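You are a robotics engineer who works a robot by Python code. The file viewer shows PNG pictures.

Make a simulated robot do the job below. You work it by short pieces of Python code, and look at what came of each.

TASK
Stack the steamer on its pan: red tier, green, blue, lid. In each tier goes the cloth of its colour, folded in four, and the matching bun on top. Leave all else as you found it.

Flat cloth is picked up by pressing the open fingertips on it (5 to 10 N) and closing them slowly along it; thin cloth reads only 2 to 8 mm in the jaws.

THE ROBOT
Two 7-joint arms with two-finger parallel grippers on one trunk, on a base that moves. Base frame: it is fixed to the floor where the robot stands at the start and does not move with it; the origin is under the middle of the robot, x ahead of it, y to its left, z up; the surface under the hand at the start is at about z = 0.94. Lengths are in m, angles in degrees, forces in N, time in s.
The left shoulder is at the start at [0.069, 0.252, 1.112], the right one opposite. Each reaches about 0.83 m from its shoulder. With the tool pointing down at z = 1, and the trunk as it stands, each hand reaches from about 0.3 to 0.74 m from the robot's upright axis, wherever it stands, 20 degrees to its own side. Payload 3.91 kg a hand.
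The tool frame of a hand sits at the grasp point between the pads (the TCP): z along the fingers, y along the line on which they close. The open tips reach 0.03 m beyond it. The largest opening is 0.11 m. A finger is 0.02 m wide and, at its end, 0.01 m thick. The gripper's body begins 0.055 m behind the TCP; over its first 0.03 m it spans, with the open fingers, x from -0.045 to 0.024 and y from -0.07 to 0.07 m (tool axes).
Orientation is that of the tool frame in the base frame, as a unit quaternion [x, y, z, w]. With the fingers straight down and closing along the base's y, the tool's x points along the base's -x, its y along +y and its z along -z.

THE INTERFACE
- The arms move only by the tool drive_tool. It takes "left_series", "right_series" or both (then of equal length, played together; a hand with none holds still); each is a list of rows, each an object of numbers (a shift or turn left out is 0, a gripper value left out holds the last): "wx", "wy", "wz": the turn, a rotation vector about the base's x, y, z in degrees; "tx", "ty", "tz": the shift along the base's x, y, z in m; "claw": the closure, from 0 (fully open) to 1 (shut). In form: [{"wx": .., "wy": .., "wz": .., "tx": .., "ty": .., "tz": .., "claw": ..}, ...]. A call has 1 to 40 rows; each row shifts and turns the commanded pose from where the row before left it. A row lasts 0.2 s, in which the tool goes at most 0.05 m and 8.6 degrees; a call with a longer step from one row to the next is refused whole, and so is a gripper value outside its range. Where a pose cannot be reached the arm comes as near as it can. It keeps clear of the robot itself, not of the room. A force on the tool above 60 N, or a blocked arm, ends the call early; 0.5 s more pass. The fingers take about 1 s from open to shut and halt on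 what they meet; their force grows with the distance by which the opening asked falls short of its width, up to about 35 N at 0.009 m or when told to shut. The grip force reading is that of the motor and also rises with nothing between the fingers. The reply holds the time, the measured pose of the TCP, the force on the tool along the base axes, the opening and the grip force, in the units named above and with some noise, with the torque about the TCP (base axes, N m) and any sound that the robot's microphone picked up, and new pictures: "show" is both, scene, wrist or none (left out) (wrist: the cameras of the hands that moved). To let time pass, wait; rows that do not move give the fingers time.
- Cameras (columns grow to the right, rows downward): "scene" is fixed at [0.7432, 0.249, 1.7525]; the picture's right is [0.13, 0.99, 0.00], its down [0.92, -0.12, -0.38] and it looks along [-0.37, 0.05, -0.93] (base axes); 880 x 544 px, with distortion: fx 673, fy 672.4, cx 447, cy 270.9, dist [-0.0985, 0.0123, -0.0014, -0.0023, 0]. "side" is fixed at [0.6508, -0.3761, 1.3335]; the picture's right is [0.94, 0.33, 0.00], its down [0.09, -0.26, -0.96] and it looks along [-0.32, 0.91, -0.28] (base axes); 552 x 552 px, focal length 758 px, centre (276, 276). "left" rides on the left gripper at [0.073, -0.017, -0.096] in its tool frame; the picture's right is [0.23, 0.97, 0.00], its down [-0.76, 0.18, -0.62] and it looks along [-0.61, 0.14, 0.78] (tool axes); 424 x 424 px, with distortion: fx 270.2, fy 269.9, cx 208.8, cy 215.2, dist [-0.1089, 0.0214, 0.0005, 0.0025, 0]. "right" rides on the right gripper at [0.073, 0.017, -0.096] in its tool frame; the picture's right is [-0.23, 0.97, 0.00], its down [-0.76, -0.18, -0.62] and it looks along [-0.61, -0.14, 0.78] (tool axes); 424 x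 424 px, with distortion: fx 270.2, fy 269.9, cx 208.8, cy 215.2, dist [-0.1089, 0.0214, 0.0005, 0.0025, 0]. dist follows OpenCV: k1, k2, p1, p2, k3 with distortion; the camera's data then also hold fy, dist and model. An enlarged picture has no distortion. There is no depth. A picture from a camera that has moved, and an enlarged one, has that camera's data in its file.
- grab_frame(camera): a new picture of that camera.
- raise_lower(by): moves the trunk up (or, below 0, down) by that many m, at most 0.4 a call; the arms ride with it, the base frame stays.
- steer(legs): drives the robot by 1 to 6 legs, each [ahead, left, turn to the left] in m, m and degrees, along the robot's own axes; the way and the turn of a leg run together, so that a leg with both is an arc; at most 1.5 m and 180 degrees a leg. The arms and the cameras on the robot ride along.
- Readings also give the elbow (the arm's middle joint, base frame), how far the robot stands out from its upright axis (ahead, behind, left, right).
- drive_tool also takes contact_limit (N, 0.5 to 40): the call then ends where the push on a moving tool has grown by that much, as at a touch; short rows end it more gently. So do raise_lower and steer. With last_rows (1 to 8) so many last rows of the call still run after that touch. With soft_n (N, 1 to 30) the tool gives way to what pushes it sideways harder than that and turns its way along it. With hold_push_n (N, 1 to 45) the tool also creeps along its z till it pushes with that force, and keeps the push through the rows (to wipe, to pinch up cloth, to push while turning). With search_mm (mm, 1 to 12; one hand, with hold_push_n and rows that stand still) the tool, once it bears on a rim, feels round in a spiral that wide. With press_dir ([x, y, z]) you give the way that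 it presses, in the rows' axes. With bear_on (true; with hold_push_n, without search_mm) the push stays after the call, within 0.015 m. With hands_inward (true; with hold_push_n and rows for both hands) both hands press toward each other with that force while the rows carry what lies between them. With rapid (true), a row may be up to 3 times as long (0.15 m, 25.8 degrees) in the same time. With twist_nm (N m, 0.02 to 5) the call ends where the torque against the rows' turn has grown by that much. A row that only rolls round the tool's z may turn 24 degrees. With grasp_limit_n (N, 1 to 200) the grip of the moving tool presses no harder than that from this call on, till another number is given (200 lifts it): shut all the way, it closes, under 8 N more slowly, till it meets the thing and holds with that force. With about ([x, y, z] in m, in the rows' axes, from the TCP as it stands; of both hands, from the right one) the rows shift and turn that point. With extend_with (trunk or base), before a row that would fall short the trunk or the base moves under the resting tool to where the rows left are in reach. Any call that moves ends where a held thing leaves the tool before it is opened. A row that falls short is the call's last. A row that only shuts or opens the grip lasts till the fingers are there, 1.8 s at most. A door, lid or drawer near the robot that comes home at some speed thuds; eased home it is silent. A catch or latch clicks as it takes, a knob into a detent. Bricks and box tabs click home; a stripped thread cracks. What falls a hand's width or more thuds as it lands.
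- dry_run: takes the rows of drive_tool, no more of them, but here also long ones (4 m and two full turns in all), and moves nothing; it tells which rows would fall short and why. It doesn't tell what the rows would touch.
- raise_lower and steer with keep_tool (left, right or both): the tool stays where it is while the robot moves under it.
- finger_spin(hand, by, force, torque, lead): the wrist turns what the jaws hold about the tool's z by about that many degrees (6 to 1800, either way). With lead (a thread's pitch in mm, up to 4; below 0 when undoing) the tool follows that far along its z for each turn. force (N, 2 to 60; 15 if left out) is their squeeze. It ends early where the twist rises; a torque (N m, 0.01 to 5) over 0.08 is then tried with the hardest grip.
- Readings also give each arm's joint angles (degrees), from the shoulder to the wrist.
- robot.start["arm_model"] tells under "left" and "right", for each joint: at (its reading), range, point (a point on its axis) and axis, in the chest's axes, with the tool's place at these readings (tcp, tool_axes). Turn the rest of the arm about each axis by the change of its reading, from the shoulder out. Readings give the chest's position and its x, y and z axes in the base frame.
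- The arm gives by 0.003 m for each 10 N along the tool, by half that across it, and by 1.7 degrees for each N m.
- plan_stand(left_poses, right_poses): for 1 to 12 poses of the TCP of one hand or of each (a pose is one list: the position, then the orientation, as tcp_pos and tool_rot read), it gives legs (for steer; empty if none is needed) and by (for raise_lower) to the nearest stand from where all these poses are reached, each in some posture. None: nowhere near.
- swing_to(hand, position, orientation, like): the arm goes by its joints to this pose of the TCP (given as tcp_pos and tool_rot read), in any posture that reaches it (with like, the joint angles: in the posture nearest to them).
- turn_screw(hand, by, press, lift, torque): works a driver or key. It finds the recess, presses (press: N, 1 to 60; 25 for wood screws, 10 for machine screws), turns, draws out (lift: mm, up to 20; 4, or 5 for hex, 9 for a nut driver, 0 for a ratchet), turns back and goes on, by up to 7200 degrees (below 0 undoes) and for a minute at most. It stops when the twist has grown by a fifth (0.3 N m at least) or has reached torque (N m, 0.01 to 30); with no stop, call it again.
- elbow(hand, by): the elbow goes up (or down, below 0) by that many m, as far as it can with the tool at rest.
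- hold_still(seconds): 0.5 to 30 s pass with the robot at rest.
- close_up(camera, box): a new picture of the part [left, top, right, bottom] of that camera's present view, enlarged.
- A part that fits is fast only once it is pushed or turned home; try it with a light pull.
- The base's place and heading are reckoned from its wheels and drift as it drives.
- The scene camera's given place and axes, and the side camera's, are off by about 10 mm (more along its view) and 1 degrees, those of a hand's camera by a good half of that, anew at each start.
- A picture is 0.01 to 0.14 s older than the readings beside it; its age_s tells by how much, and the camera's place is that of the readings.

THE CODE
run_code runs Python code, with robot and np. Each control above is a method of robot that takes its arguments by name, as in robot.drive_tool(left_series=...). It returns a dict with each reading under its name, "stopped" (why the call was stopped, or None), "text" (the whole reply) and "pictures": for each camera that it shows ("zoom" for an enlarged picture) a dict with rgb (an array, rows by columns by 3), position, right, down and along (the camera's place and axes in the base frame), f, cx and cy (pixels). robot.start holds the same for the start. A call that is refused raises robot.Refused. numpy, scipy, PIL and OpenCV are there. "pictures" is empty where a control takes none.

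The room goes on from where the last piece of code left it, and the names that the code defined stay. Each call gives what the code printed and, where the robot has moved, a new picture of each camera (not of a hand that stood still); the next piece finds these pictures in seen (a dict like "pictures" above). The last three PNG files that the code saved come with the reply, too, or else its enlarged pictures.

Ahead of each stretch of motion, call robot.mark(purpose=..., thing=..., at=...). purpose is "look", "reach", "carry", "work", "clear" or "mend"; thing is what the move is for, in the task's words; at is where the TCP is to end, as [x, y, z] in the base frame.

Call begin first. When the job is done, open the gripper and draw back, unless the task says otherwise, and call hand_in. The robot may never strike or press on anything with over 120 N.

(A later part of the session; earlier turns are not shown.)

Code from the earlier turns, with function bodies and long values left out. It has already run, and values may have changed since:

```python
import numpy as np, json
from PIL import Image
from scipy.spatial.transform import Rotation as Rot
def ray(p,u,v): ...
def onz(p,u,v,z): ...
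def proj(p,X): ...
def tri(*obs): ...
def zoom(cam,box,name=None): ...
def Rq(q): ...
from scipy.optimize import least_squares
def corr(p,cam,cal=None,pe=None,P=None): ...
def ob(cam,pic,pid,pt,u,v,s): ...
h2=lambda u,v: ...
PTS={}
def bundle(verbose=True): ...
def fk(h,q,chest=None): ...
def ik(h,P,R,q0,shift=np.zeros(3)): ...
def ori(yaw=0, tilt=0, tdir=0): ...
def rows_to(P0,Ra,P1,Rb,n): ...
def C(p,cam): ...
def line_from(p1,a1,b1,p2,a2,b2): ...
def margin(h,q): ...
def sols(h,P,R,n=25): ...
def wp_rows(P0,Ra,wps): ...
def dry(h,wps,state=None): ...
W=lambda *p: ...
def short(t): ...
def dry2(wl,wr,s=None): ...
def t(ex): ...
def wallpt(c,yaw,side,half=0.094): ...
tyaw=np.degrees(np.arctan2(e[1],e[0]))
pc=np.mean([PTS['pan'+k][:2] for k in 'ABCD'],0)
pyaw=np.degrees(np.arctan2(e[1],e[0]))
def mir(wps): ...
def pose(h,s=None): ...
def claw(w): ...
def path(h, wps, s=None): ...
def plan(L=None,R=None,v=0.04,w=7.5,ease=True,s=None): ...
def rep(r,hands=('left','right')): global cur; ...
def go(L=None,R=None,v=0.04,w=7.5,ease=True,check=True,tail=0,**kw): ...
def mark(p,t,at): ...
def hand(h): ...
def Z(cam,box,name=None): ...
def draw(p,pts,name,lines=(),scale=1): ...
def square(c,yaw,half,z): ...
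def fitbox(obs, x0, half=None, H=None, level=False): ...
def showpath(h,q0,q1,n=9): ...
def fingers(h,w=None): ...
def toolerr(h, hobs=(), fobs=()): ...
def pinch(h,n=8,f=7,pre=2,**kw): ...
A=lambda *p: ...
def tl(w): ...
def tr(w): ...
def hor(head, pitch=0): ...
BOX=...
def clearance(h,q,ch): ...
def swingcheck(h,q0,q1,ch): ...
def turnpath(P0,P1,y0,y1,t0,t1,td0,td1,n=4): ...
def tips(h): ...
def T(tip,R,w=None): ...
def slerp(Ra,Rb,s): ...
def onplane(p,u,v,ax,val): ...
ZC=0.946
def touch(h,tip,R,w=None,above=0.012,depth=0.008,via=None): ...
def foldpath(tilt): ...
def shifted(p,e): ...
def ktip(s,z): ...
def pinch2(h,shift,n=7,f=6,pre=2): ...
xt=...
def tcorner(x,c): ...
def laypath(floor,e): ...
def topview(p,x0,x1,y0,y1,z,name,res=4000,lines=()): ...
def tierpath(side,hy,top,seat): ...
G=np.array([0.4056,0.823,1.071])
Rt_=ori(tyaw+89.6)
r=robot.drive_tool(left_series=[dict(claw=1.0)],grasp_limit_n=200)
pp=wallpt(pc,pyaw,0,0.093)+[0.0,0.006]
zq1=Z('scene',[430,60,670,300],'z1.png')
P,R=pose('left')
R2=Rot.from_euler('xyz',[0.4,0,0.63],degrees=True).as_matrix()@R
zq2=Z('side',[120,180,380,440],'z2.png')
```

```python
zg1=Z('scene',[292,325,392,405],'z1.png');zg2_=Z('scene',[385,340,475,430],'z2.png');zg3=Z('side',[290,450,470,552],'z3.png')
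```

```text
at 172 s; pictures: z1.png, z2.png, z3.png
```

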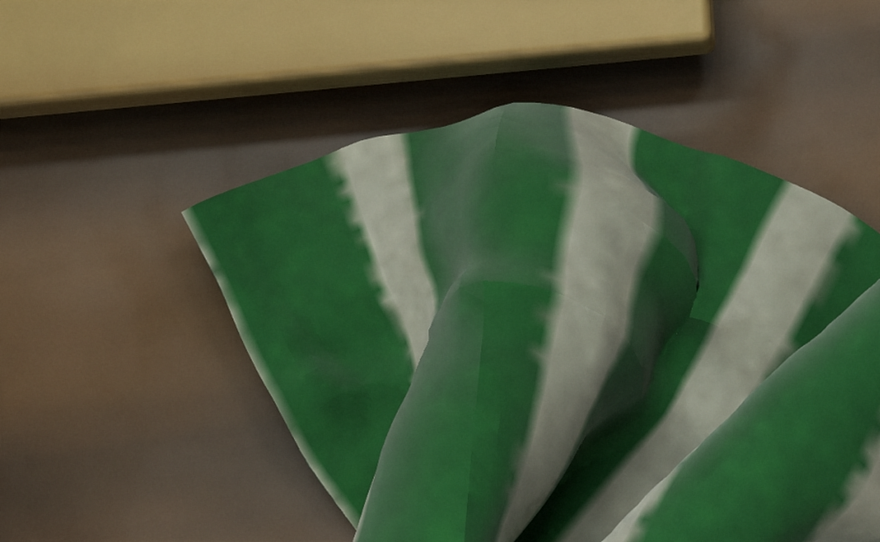

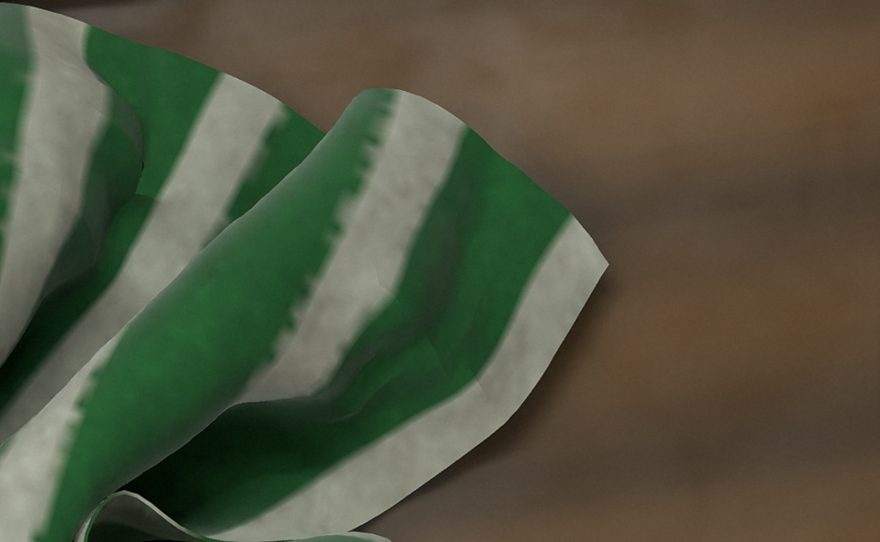

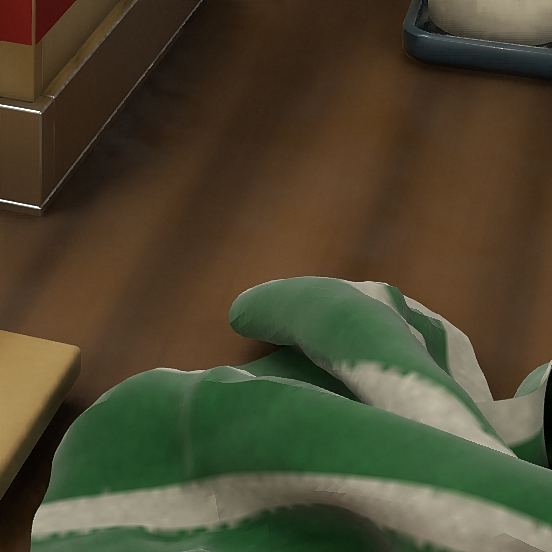

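```python
zg4=Z('right',[300,180,424,304],'z1.png');topview(C(robot.grab_frame(camera='scene')['pictures']['scene'],'scene'),0.46,0.70,0.06,0.32,0.95,'z2.png',3000)
```

```text
at 172 s; pictures: z1.png, z2.png
```

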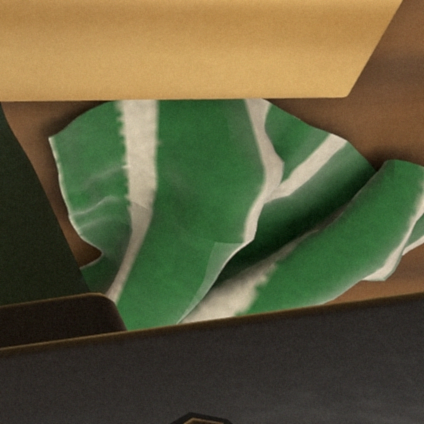

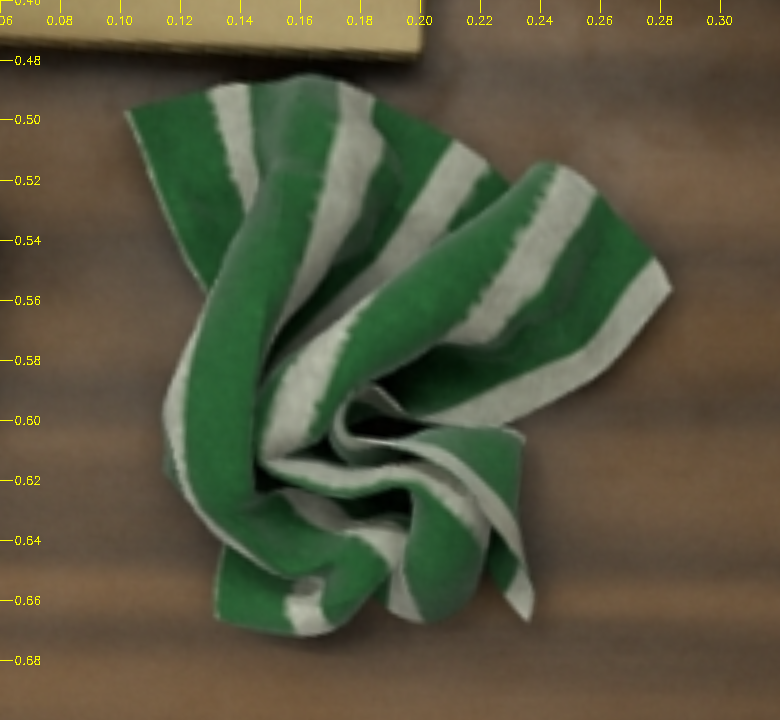

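```python
def hv(a): return np.array([np.cos(np.radians(a)),np.sin(np.radians(a)),0])
gR=np.array([0.4972,0.1015,0])+0.009*hv(106)+0.014*hv(12);gL=np.array([0.556,0.2835,0])+0.009*hv(218)+0.011*hv(-45)
eR=np.array([-0.004,0.004,0.003]);eL=np.array([-0.002,-0.008,-0.003])
print(gR,gL)
P,R=pose('left')
mark('clear','green tier',P+[0,0,0.055])
r=robot.drive_tool(left_series=[dict(claw=claw(0.03))]);cur=r
go(L=[(P+[0,0,0.05],ori(pyaw+90))],v=0.035,ease=False)
wl=[T([0.50,0.355,1.115],ori(70)),T(gL-eL+[-0.005,0.008,1.03],ori(48)),T(gL-eL+[0,0,0.975],ori(45))]
wr=[T([0.43,0.04,1.05],ori(50),0.028),T(gR-eR+[0,-0.005,1.01],ori(95)),T(gR-eR+[0,0,0.975],ori(102))]
BOX[0]=([.236,.30,.9],[.45,.515,1.106]);BOX[1]=([.205,.70,.9],[.42,.92,1.015])
q,e,a=ik('left',wl[-1][0]-[0,0,0.03],wl[-1][1],np.array(cur['left_joint angles']));print(q,fk('left',q)[2][3:6])
print(short(dry2([w[:2] for w in wl],[w[:2] for w in wr])))
```

```text
[0.5084 0.1131 0.    ] [0.5567 0.2702 0.    ]
t 173.5 stopped None
left [0.4336 0.4084 1.1558] yaw 87.4 z [-0.004 -0.001 -1.   ] w 0.0297 g 0.1 F [-0.2, 0.0, -0.3] T [-0.01, -0.03, 0.0] q [ 135.   38. -100.  108.  -67.   90.  -25.]
  | left joints allow a turn about the tool's z of: [150.0, -220.0]
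  | robot x, y, heading: [0.0011, 0.2491, -0.1]
[ 112.4928    7.6143 -105.9718   67.1896  -79.7227   77.6591  -77.0425] [[0.3738 0.5179 1.2284]
 [0.4504 0.4511 1.2126]
 [0.5587 0.2781 1.168 ]]
ok
at 174 s; pictures: scene, left, side
```

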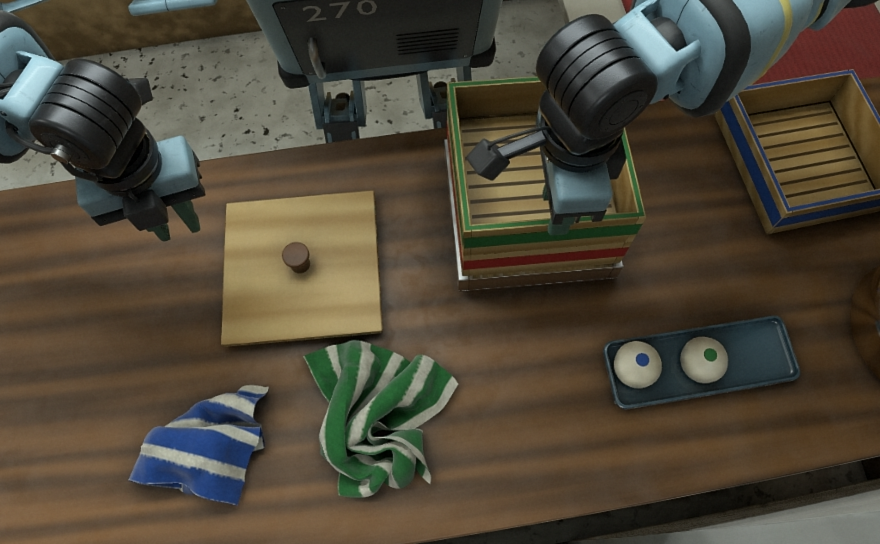

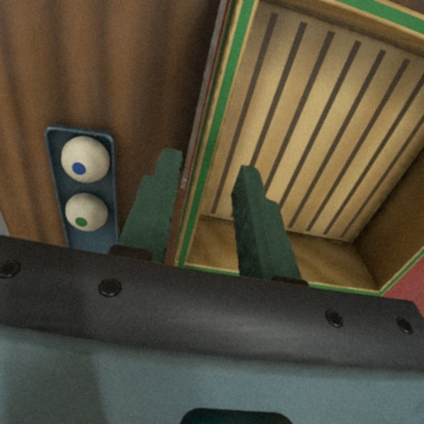

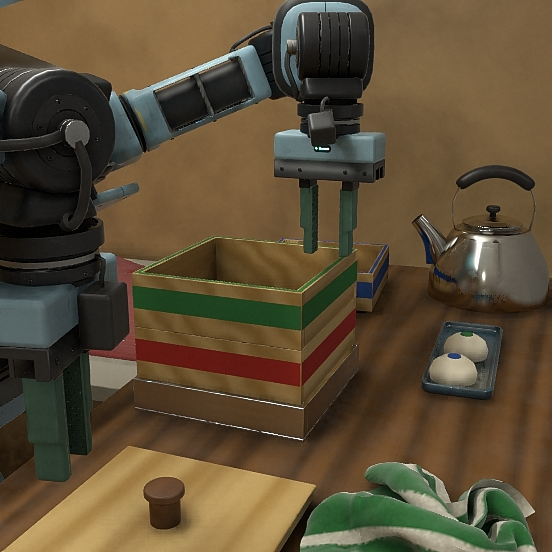

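```python
mark('reach','green cloth',wl[-1][0])
go(L=wl,R=wr,v=0.035,w=8)
zl=Z('left',[110,70,310,270],'z1.png');zr_=Z('right',[120,70,320,270],'z2.png');zs2=Z('side',[290,380,470,552]);draw(zs2,[],'z3.png',fingers('left')+fingers('right'));print(cur['left_elbow'])
```

```text
t 176.8 stopped None
left [0.5593 0.2781 1.0073] yaw 44.8 z [-0.002 -0.001 -1.   ] w 0.0297 g 0.0 F [-0.2, -0.1, 0.0] T [0.01, -0.02, 0.01] q [ 114.    8. -103.   68.  -80.   81.  -77.]
right [0.5123 0.1094 1.002 ] yaw 102.0 z [ 0.003  0.    -1.   ] w 0.0281 g 0.0 F [-0.3, 0.0, -0.2] T [0.02, -0.04, 0.0] q [ 116.   30. -104.   93.   96.  -80.  -40.]
  | left joints allow a turn about the tool's z of: [90.0, -260.0]
  | right joints allow a turn about the tool's z of: [210.0, -130.0]
  | robot x, y, heading: [0.0011, 0.2491, -0.1]
[0.373, 0.5212, 1.2383]
at 177 s; pictures: scene, right, left, side, z1.png, z2.png, z3.png
```

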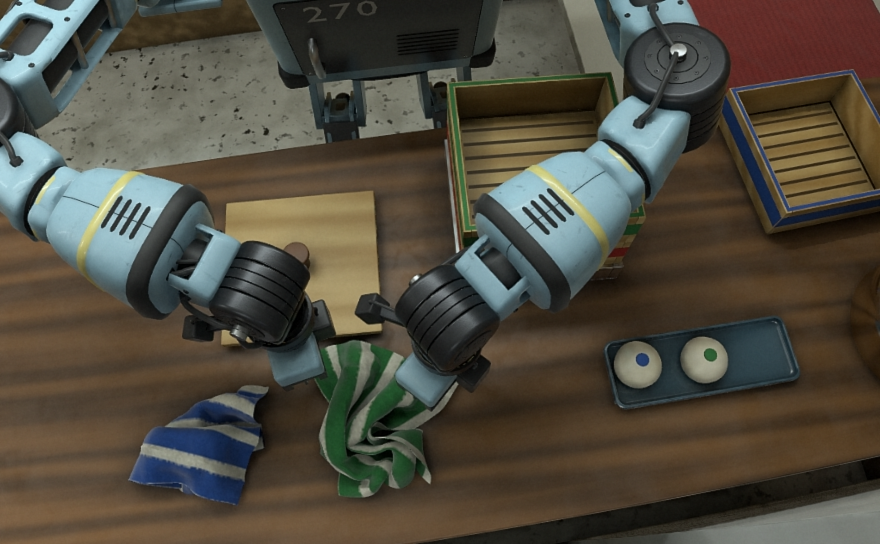

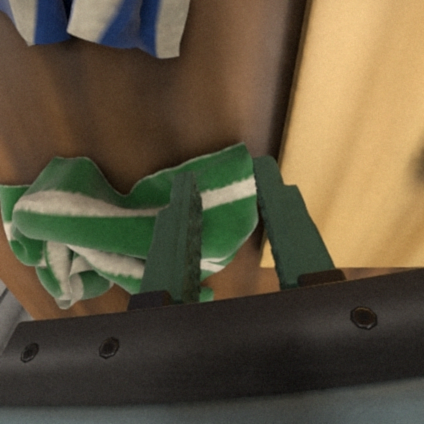

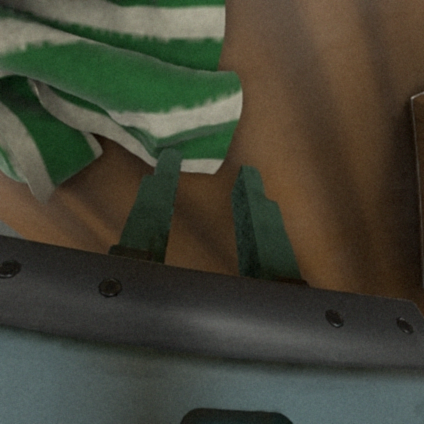

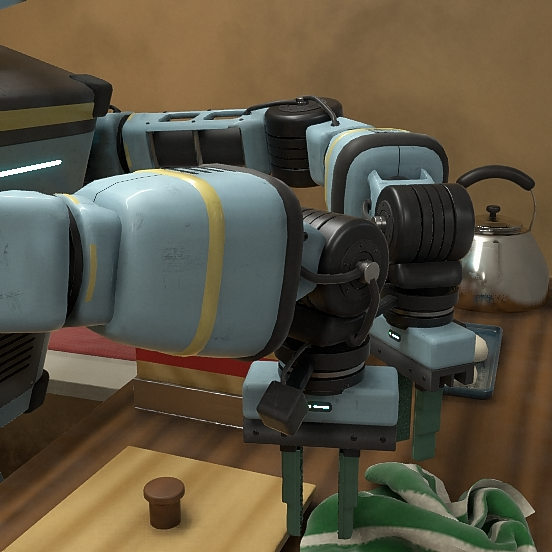

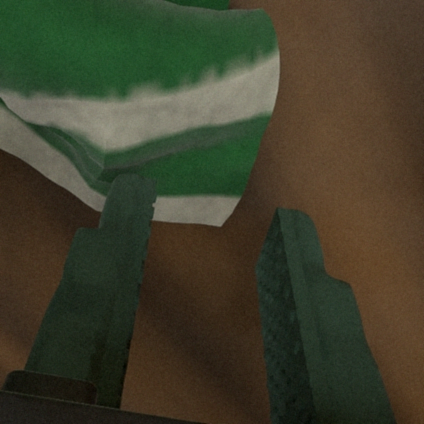

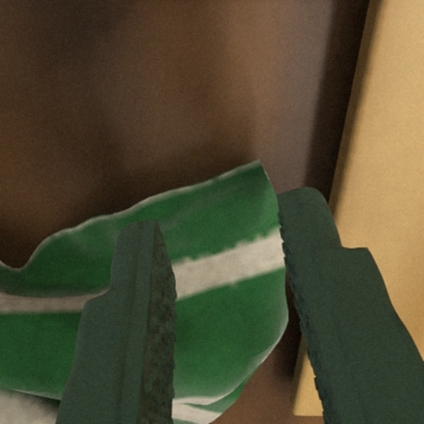

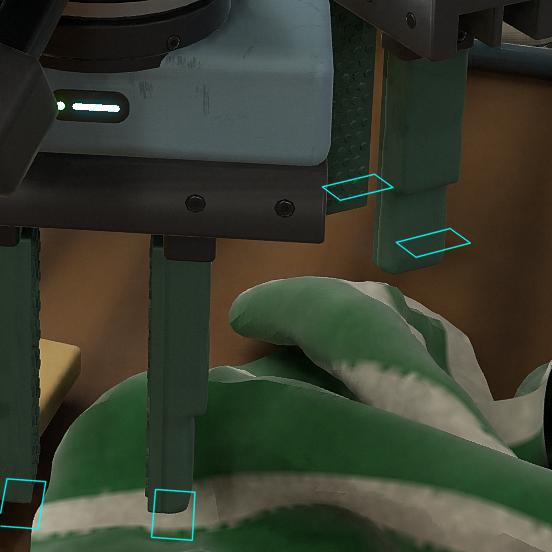

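```python
wL=cur['left_gripper_width'];wR=cur['right_gripper_width']
def joint(h,pts,fobs,known=()):
    # pts: [(scenepic,u,v,handpic,u,v)], solves e and the points
    P,R=pose(h);X0=np.concatenate([tri((a,u,v),(b_,s,t))[0] for a,u,v,b_,s,t in pts])
    def f(x):
        e=x[:3];r=[]
        for i,(a,u,v,b_,s,t) in enumerate(pts):
            X=x[3+3*i:6+3*i]
            r+=[(proj(a,X)[0]-[u,v])/a['f']*0.85,(proj(b_,X-e)[0]-[s,t])/b_['f']*0.18]
        r+=[(proj(p,P+e+R@np.array(l))[0]-[u,v])/p['f']*np.linalg.norm(P-p['position']) for p,l,u,v in fobs]
        r+=[(proj(p,np.array(X)-e)[0]-[u,v])/p['f']*np.linalg.norm(np.array(X)-p['position']) for p,X,u,v in known]
        return np.r_[np.concatenate(r),e*0.1]
    s=least_squares(f,np.r_[np.zeros(3),X0],x_scale=0.01);print(h,'e',s.x[:3],'pts',s.x[3:].reshape(-1,3),'res',(s.fun[:-3]*1000).round(1));return s.x[:3],s.x[3:].reshape(-1,3)
eL,XL=joint('left',[(zg2_,608,264,zl,220,226),(zg2_,571,214,zl,242,197),(zg2_,468,126,zl,272,115)],[(zs2,[0,-wL/2-0.009,0.03],416,269),(zs2,[-0.009,wL/2,0.03],366,207)])
eR,XR=joint('right',[(zg1,182,212,zr_,258,160),(zg1,328,155,zr_,279,226)],[(zs2,[0.009,-wR/2-0.005,0.03],168,512),(zs2,[0.009,wR/2,0.03],31,503)],[(zr_,PTS['lidC'],294,415)])
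```

```text
left e [-0.0062 -0.0066 -0.0046] pts [[0.557  0.284  0.9507]
 [0.5462 0.2782 0.9523]
 [0.5271 0.2597 0.9579]] res [-0.   0.   0.   0.   0.1 -0.1 -0.1 -0.  -0.   0.1  0.1  0.   0.  -0.
  0.1  0. ]
right e [-0.0035  0.0076  0.0013] pts [[0.4995 0.1034 0.956 ]
 [0.4902 0.1286 0.9466]] res [ 0.  -0.2 -0.1 -0.1 -0.   0.5  0.5  0.2 -0.6 -0.3  0.8 -0.4 -0.4  0.8]
at 177 s; pictures: none, as the robot has not moved
```

```python
tL=gL-eL+[0,0,0.947];tR=gR-eR+[0,0,0.947]
mark('reach','green cloth',tL+[0,0,0.03])
go(L=[T(tL+[0,0,0.012],ori(45)),T(tL,ori(45))],R=[T(tR+[0,0,0.012],ori(102)),T(tR,ori(102))],v=0.01)
def pinchB(sL,sR,n=6,f=7,pre=3):
    out={}
    for h,s in (('left',sL),('right',sR)):
        w0=cur[h+'_gripper_width'];s=np.array(s,float)/n
        out[h+'_series']=[dict(tz=0.0) for _ in range(pre)]+[dict(tx=float(s[0]),ty=float(s[1]),claw=claw(w0*(1-(i+1)/n))) for i in range(n)]
    r=robot.drive_tool(**out,hold_push_n=f,grasp_limit_n=200);rep(r)
zl0=Z('left',[110,70,310,270]);zr0=Z('right',[120,70,320,270])
mark('work','green cloth',tL+[0,0,0.027])
pinchB(0.012*hv(-45),0.011*hv(12))
zl=Z('left',[110,70,310,270]);zr_=Z('right',[120,70,320,270])
Image.fromarray(np.vstack([np.hstack([zl0['rgb'],zr0['rgb']]),np.hstack([zl['rgb'],zr_['rgb']])])).save('z1.png')
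```

```text
t 178.0 stopped None
left [0.5622 0.2762 0.982 ] yaw 45.0 z [ 0.005 -0.002 -1.   ] w 0.0297 g 0.2 F [-0.1, 0.1, 0.0] T [-0.02, -0.02, 0.01] q [ 112.    7. -104.   66.  -81.   79.  -77.]
right [0.5121 0.1054 0.9763] yaw 101.9 z [-0.003  0.003 -1.   ] w 0.0281 g 0.0 F [-0.2, 0.2, -0.1] T [0.0, -0.04, 0.0] q [ 114.   30. -106.   92.   95.  -77.  -41.]
  | left joints allow a turn about the tool's z of: [90.0, -250.0]
  | right joints allow a turn about the tool's z of: [210.0, -130.0]
  | robot x, y, heading: [0.0012, 0.2491, -0.1]
t 180.2 stopped None
left [0.5705 0.2684 0.9782] yaw 45.2 z [ 0.003 -0.003 -1.   ] w 0.0019 g 34.7 F [-1.0, 1.1, 6.0] T [0.01, -0.02, 0.01] q [ 111.    5. -104.   62.  -81.   79.  -79.]
right [0.5213 0.1081 0.9697] yaw 101.9 z [ 0.001  0.002 -1.   ] w 0.0016 g 35.1 F [-2.1, 0.0, 6.3] T [-0.01, -0.02, 0.0] q [ 113.   29. -105.   90.   94.  -77.  -42.]
  | left joints allow a turn about the tool's z of: [90.0, -250.0]
  | right joints allow a turn about the tool's z of: [210.0, -130.0]
  | robot x, y, heading: [0.0011, 0.2491, -0.1]
at 180 s; pictures: scene, right, left, side, z1.png
```

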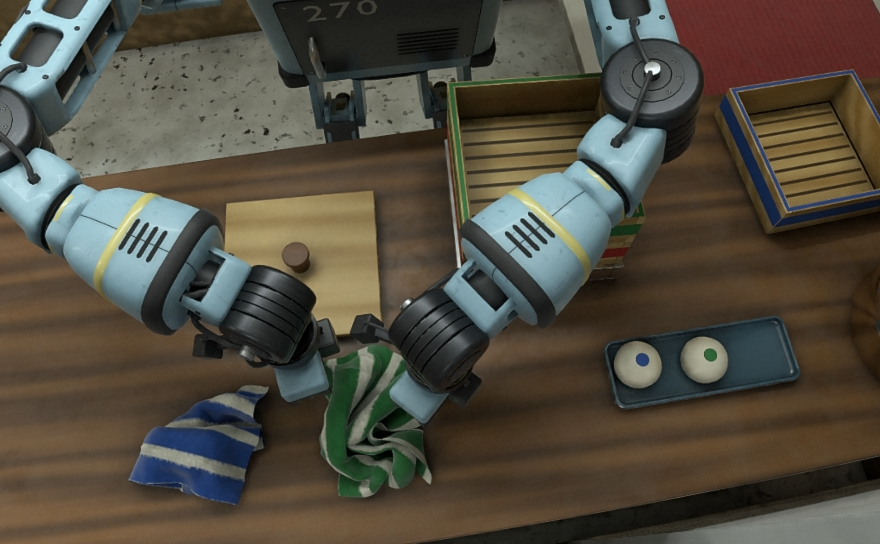

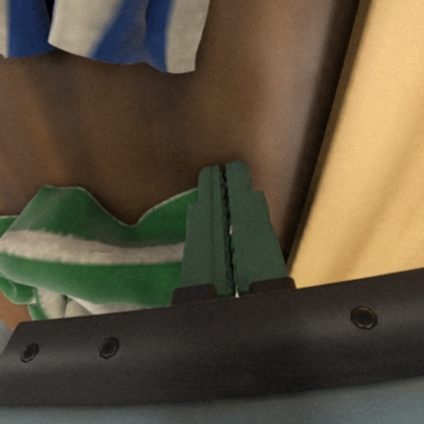

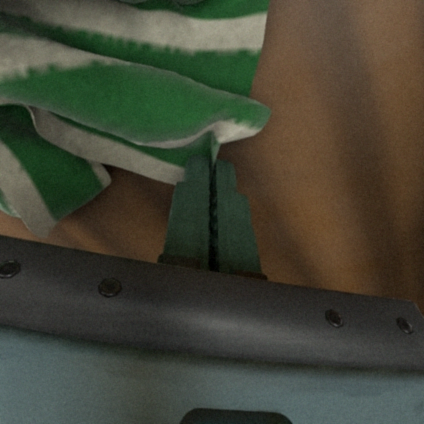

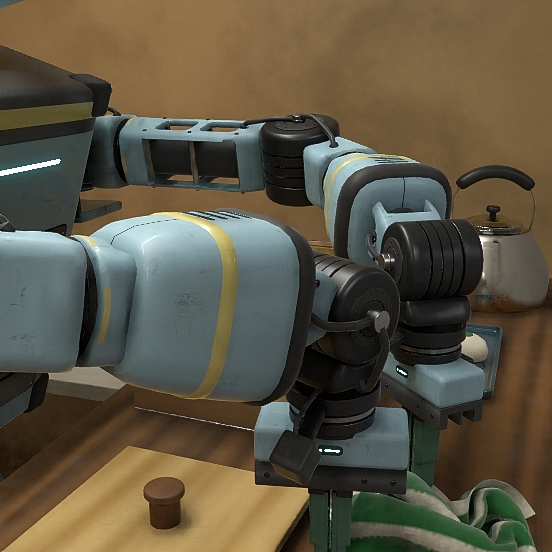

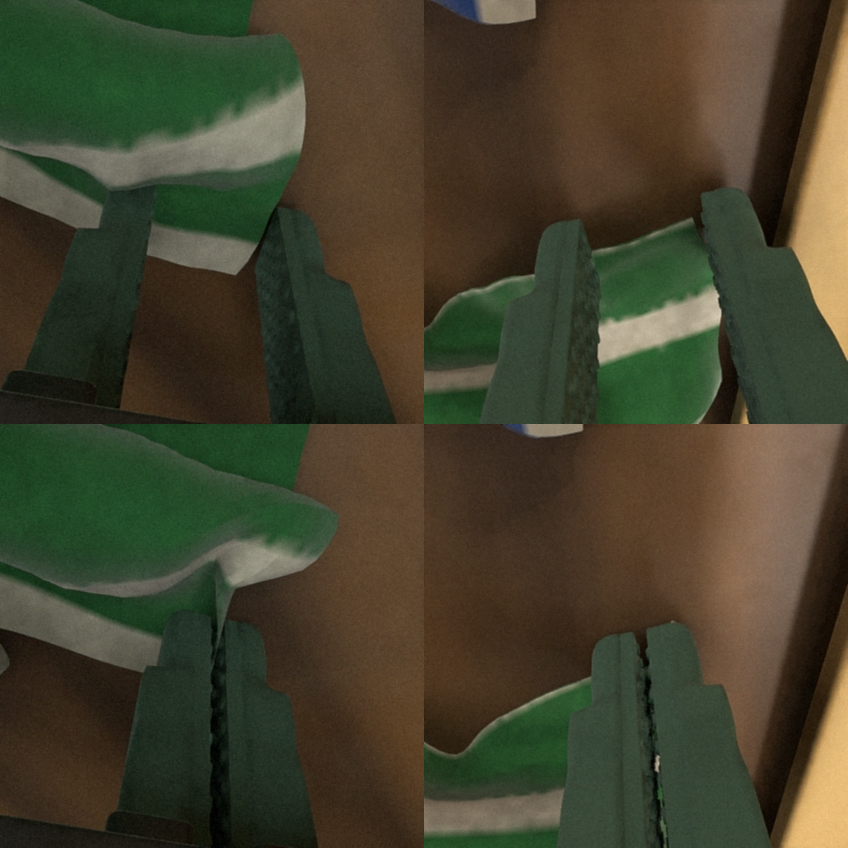

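```python
tL,tR=tips('left'),tips('right')
mark('carry','green cloth',[0.5,0.30,1.29])
go(L=[T(tL+[0,0,0.025],ori(50)),T([0.555,0.292,1.05],ori(75))],R=[T(tR+[0,0,0.025],ori(100)),T([0.535,0.092,1.045],ori(95))],v=0.022)
zs2=Z('side',[290,320,552,552],'z3.png')
```

```text
t 181.8 stopped None
left [0.5551 0.2922 1.0767] yaw 74.8 z [ 0.002  0.001 -1.   ] w 0.0019 g 35.1 F [0.1, -0.1, -0.2] T [0.01, 0.0, -0.02] q [ 120.   11. -101.   70.  -76.   87.  -47.]
right [0.5363 0.0918 1.072 ] yaw 94.9 z [-0.003 -0.    -1.   ] w 0.0016 g 35.4 F [-0.3, 0.3, -0.1] T [-0.02, -0.04, 0.01] q [ 121.   30. -101.   86.  102.  -86.  -40.]
  | left joints allow a turn about the tool's z of: [120.0, -240.0]
  | right joints allow a turn about the tool's z of: [230.0, -130.0]
  | robot x, y, heading: [0.0011, 0.2491, -0.1]
at 182 s; pictures: scene, right, left, side, z3.png
```

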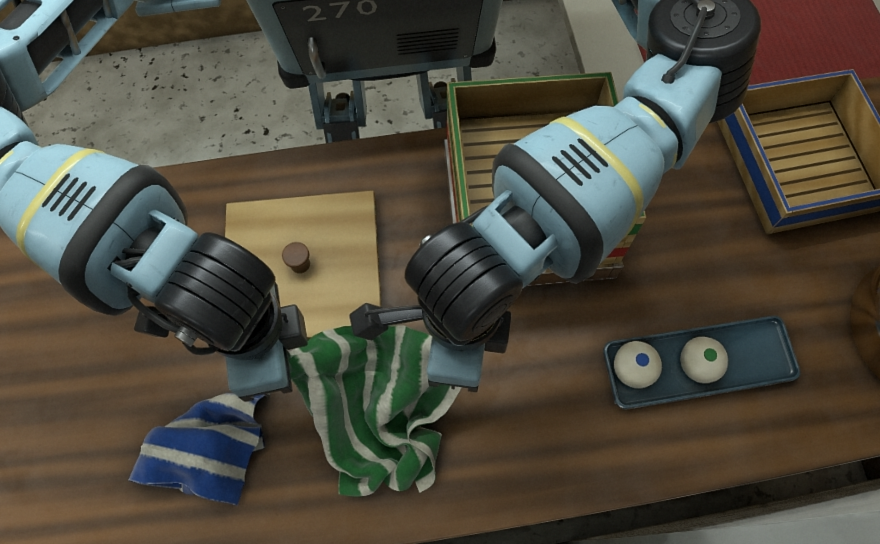

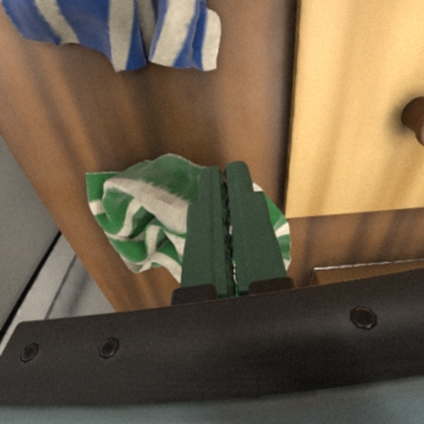

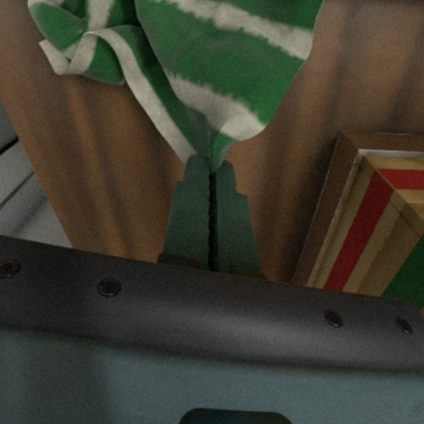

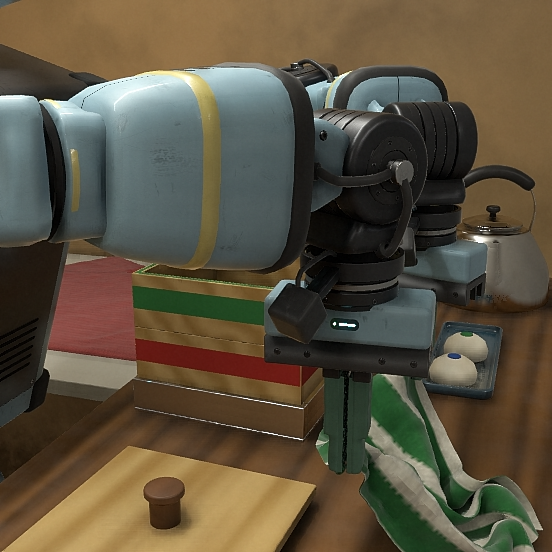

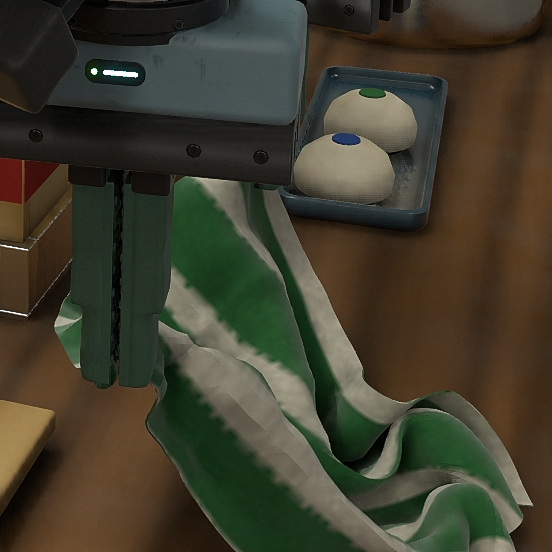

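```python
go(L=[T([0.53,0.297,1.16],ori(88)),T([0.49,0.30,1.25],ori(90))],R=[T([0.525,0.068,1.155],ori(91)),T([0.488,0.056,1.243],ori(90))],v=0.03)
zs2=Z('scene',[150,130,520,430],'z3.png')
r=robot.steer(legs=[[0,-0.347,0]]);rep(r)
```

```text
t 184.2 stopped None
left [0.49   0.2996 1.2792] yaw 90.0 z [ 0.  0. -1.] w 0.0019 g 35.1 F [0.0, -0.1, -0.1] T [0.0, -0.01, -0.02] q [139.  12. -92.  70. -62. 104. -29.]
right [0.4879 0.0559 1.2737] yaw 90.2 z [-0.006 -0.    -1.   ] w 0.0016 g 35.4 F [-0.1, 0.4, -0.2] T [-0.02, -0.02, 0.02] q [ 140.   33.  -94.   83.  116. -107.  -38.]
  | left joints allow a turn about the tool's z of: [140.0, -220.0]
  | right joints allow a turn about the tool's z of: [230.0, -130.0]
  | robot x, y, heading: [0.0012, 0.2491, -0.1]
t 189.0 stopped None
left [ 0.4883 -0.0403  1.2792] yaw 90.2 z [ 0. -0. -1.] w 0.0019 g 34.7 F [-0.2, 0.1, -0.2] T [-0.02, -0.03, -0.02] q [139.  12. -92.  70. -62. 104. -29.]
right [ 0.4871 -0.284   1.2734] yaw 90.4 z [-0.004 -0.001 -1.   ] w 0.0016 g 35.2 F [-0.4, 0.4, -0.1] T [-0.01, -0.06, 0.01] q [ 140.   33.  -94.   83.  116. -106.  -38.]
  | robot x, y, heading: [-0.004, -0.0897, -0.0]
at 189 s; pictures: scene, right, left, side, z3.png
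```

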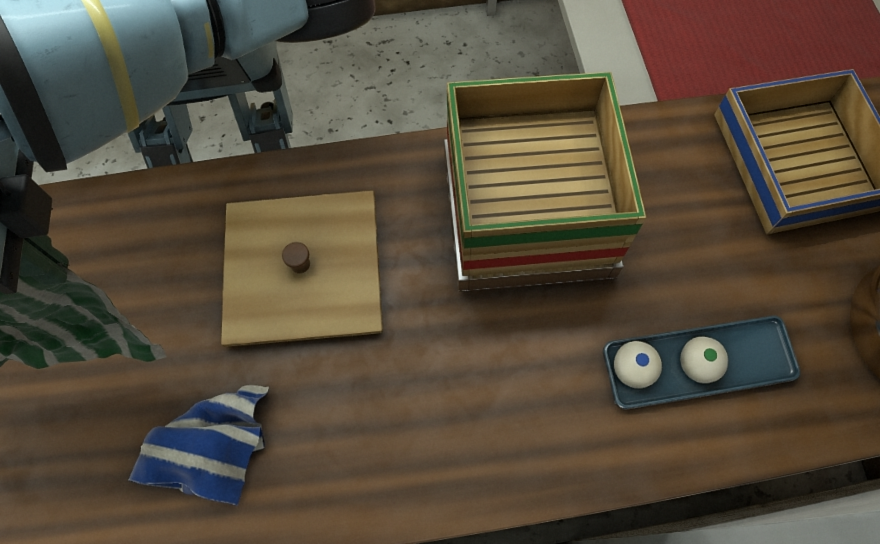

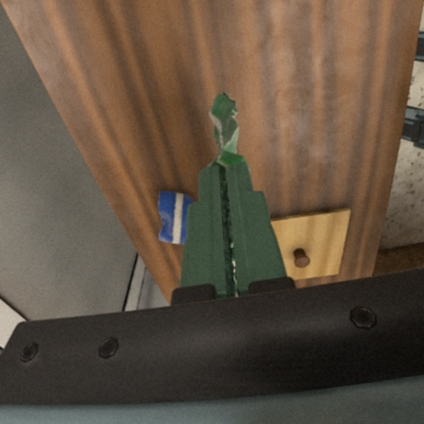

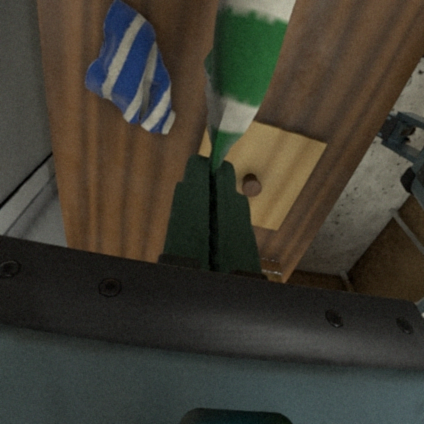

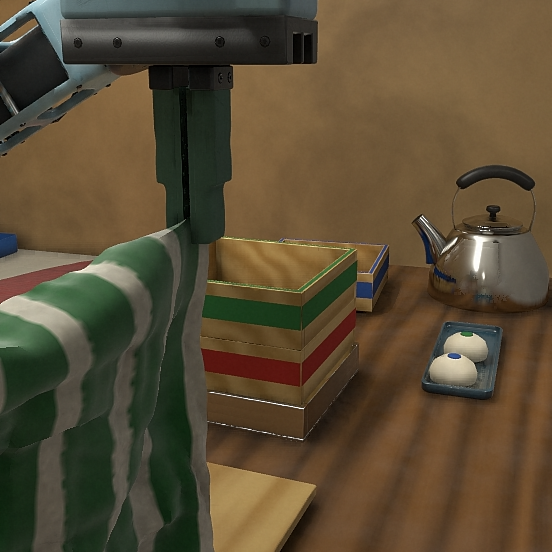

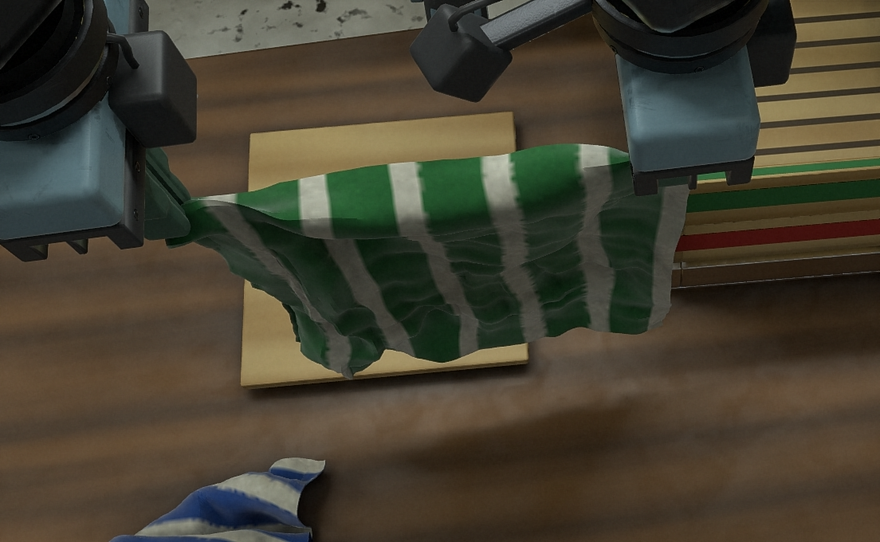

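```python
zr0=Z('right',[160,60,290,190],'z1.png')
yL,yR=-0.042,-0.289
pts=[(0.488,1.205),(0.462,1.168),(0.395,1.125),(0.305,1.078)]
wl=[T([x,yL,z],ori(90)) for x,z in pts];wr=[T([x,yR,z-0.006],ori(90)) for x,z in pts]
mark('work','green cloth',wl[-1][0])
go(L=wl,R=wr,v=0.02,tail=2);print(cur['right_elbow'])
zs2=Z('scene',[0,130,260,390],'z2.png');hr=hand('right');hl=hand('left')
```

```text
t 192.8 stopped None
left [ 0.305  -0.0428  1.1077] yaw 90.0 z [-0.001 -0.004 -1.   ] w 0.0019 g 35.2 F [0.2, -0.7, 0.0] T [-0.02, 0.01, -0.02] q [133.  23. -96. 126. -69.  80.   9.]
right [ 0.3049 -0.2897  1.1014] yaw 90.2 z [-0.001  0.001 -1.   ] w 0.0016 g 35.2 F [-0.1, 1.5, 0.1] T [-0.05, -0.02, 0.02] q [133.  53. -99. 139. 109. -87.  -6.]
  | left joints allow a turn about the tool's z of: [190.0, -190.0]
  | right joints allow a turn about the tool's z of: [180.0, -170.0]
  | robot x, y, heading: [-0.004, -0.09, -0.0]
[0.243, -0.592, 1.2992]
at 193 s; pictures: scene, right, left, side, z1.png, z2.png
```

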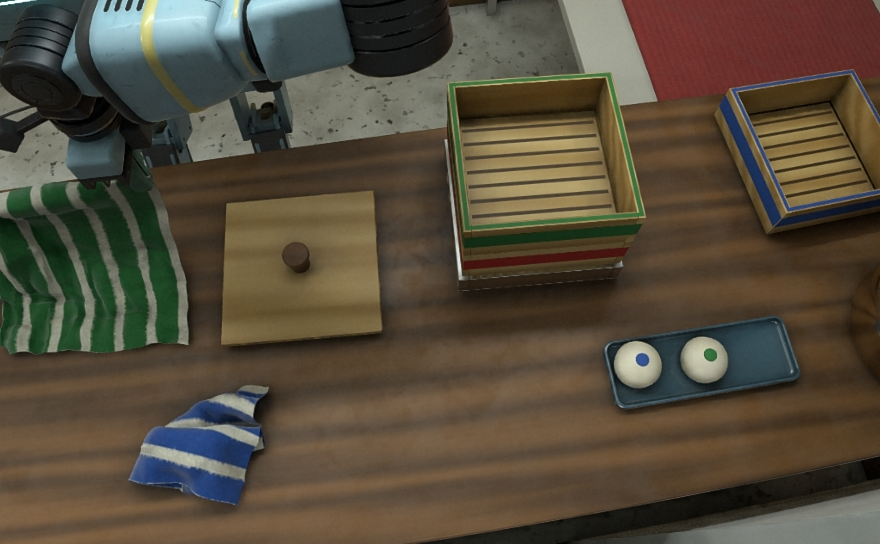

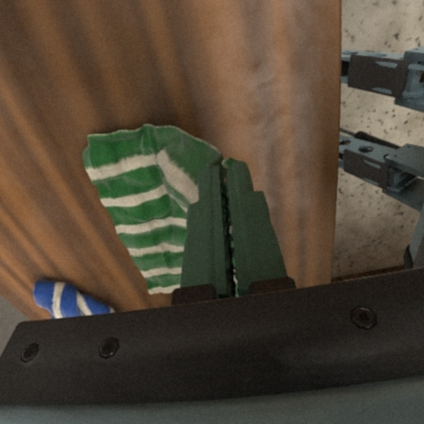

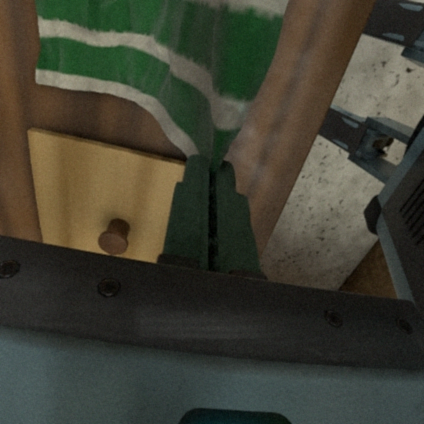

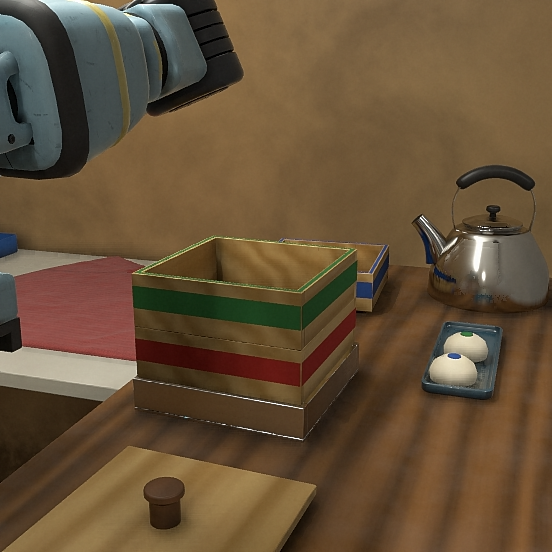

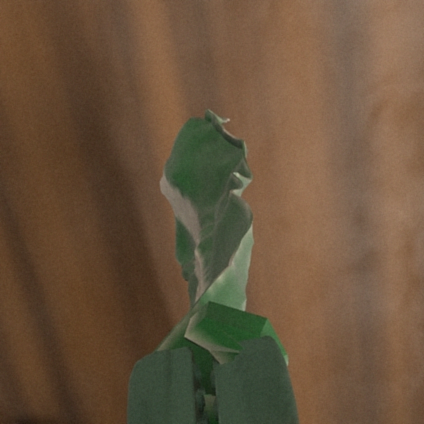

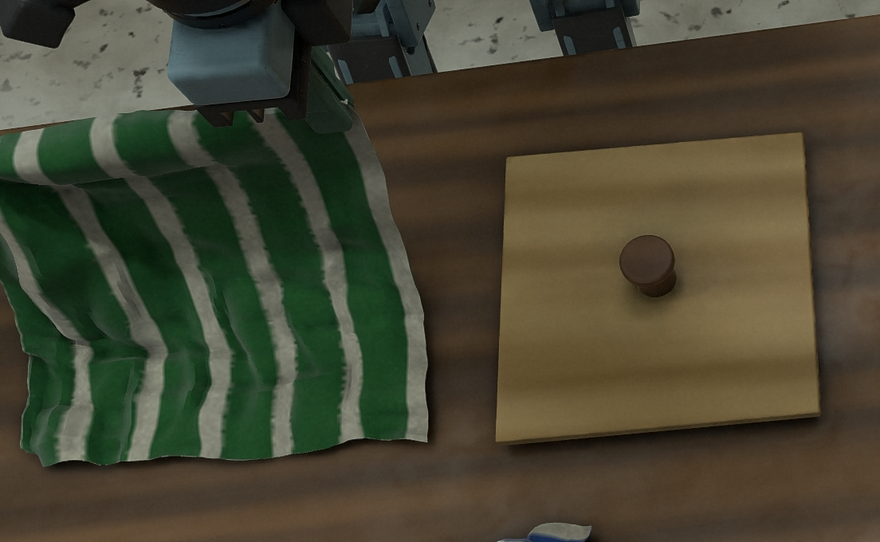

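```python
print('scene',onz(zs2,428,442,ZC),onz(zs2,22,448,ZC),onz(zs2,44,466,ZC),onz(zs2,220,458,ZC))
print('right',onz(hr,149,294,ZC),onz(hr,87,135,ZC),onz(hr,83,150,ZC))
print('left',onz(hl,36,82,ZC),'lid',onz(hl,28,128,0.959))
zr_=Z('right',[60,90,240,270],'z1.png');za=Z('scene',[0,270,90,365],'z2.png')
```

```text
scene [ 0.4633 -0.0408  0.946 ] [ 0.4334 -0.2884  0.946 ] [ 0.4469 -0.2735  0.946 ] [ 0.4563 -0.1671  0.946 ]
right [ 0.4632 -0.0438  0.946 ] [ 0.4314 -0.2946  0.946 ] [ 0.4428 -0.2815  0.946 ]
left [ 0.465  -0.0287  0.946 ] lid [0.4709 0.0126 0.959 ]
at 193 s; pictures: z1.png, z2.png
```

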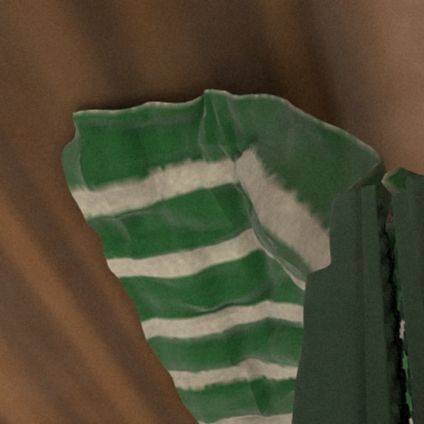

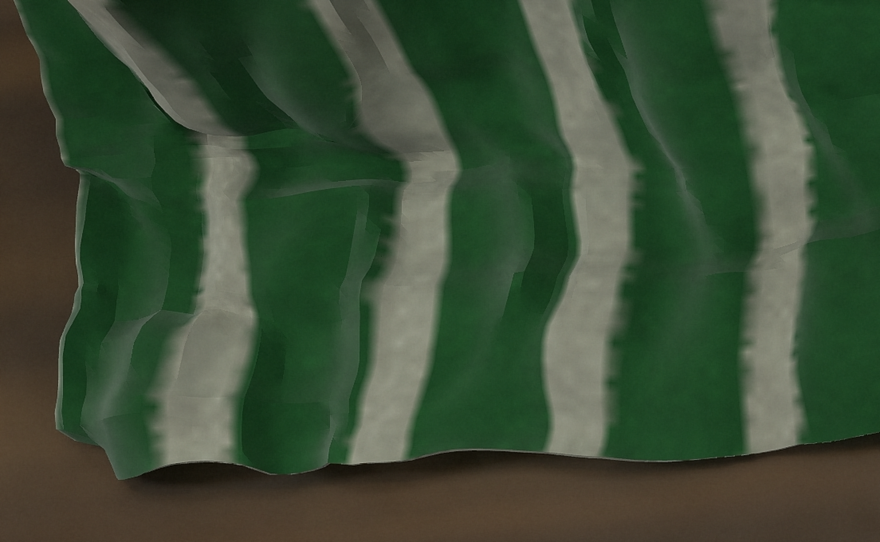

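```python
ptsL=[(0.338,1.058,5),(0.387,1.022,14),(0.423,0.985,22),(0.438,0.962,25)]
ptsR=[(0.328,1.048,5),(0.370,1.014,14),(0.400,0.980,22),(0.412,0.956,25)]
wl=[T([x,-0.041,z],ori(88-i*1.3,t_,176)) for i,(x,z,t_) in enumerate(ptsL)];wr=[T([x,-0.284,z],ori(88-i*1.3,t_,176)) for i,(x,z,t_) in enumerate(ptsR)]
mark('work','green cloth',wl[-1][0])
go(L=wl,R=wr,v=0.02,tail=1)
zs2=Z('scene',[0,170,260,390],'z2.png');zl=Z('left',[90,40,330,280],'z1.png');zr_=Z('right',[100,40,340,280],'z3.png')
```

```text
t 195.7 stopped None
left [ 0.45   -0.0422  0.9893] yaw 84.0 z [-0.419  0.035 -0.907] w 0.0019 g 35.2 F [-0.1, 0.5, 0.0] T [-0.07, -0.04, 0.04] q [ 111.   13. -103.   78.  -64.   92.  -34.]
right [ 0.4247 -0.2855  0.9832] yaw 83.9 z [-0.416  0.033 -0.909] w 0.0016 g 35.0 F [0.0, 0.3, 0.1] T [-0.01, -0.03, 0.02] q [ 112.   38. -106.   96.  114.  -89.  -29.]
  | left joints allow a turn about the tool's z of: [140.0, -230.0]
  | right joints allow a turn about the tool's z of: [220.0, -140.0]
  | robot x, y, heading: [-0.004, -0.09, -0.0]
at 196 s; pictures: scene, right, left, side, z2.png, z1.png, z3.png
```

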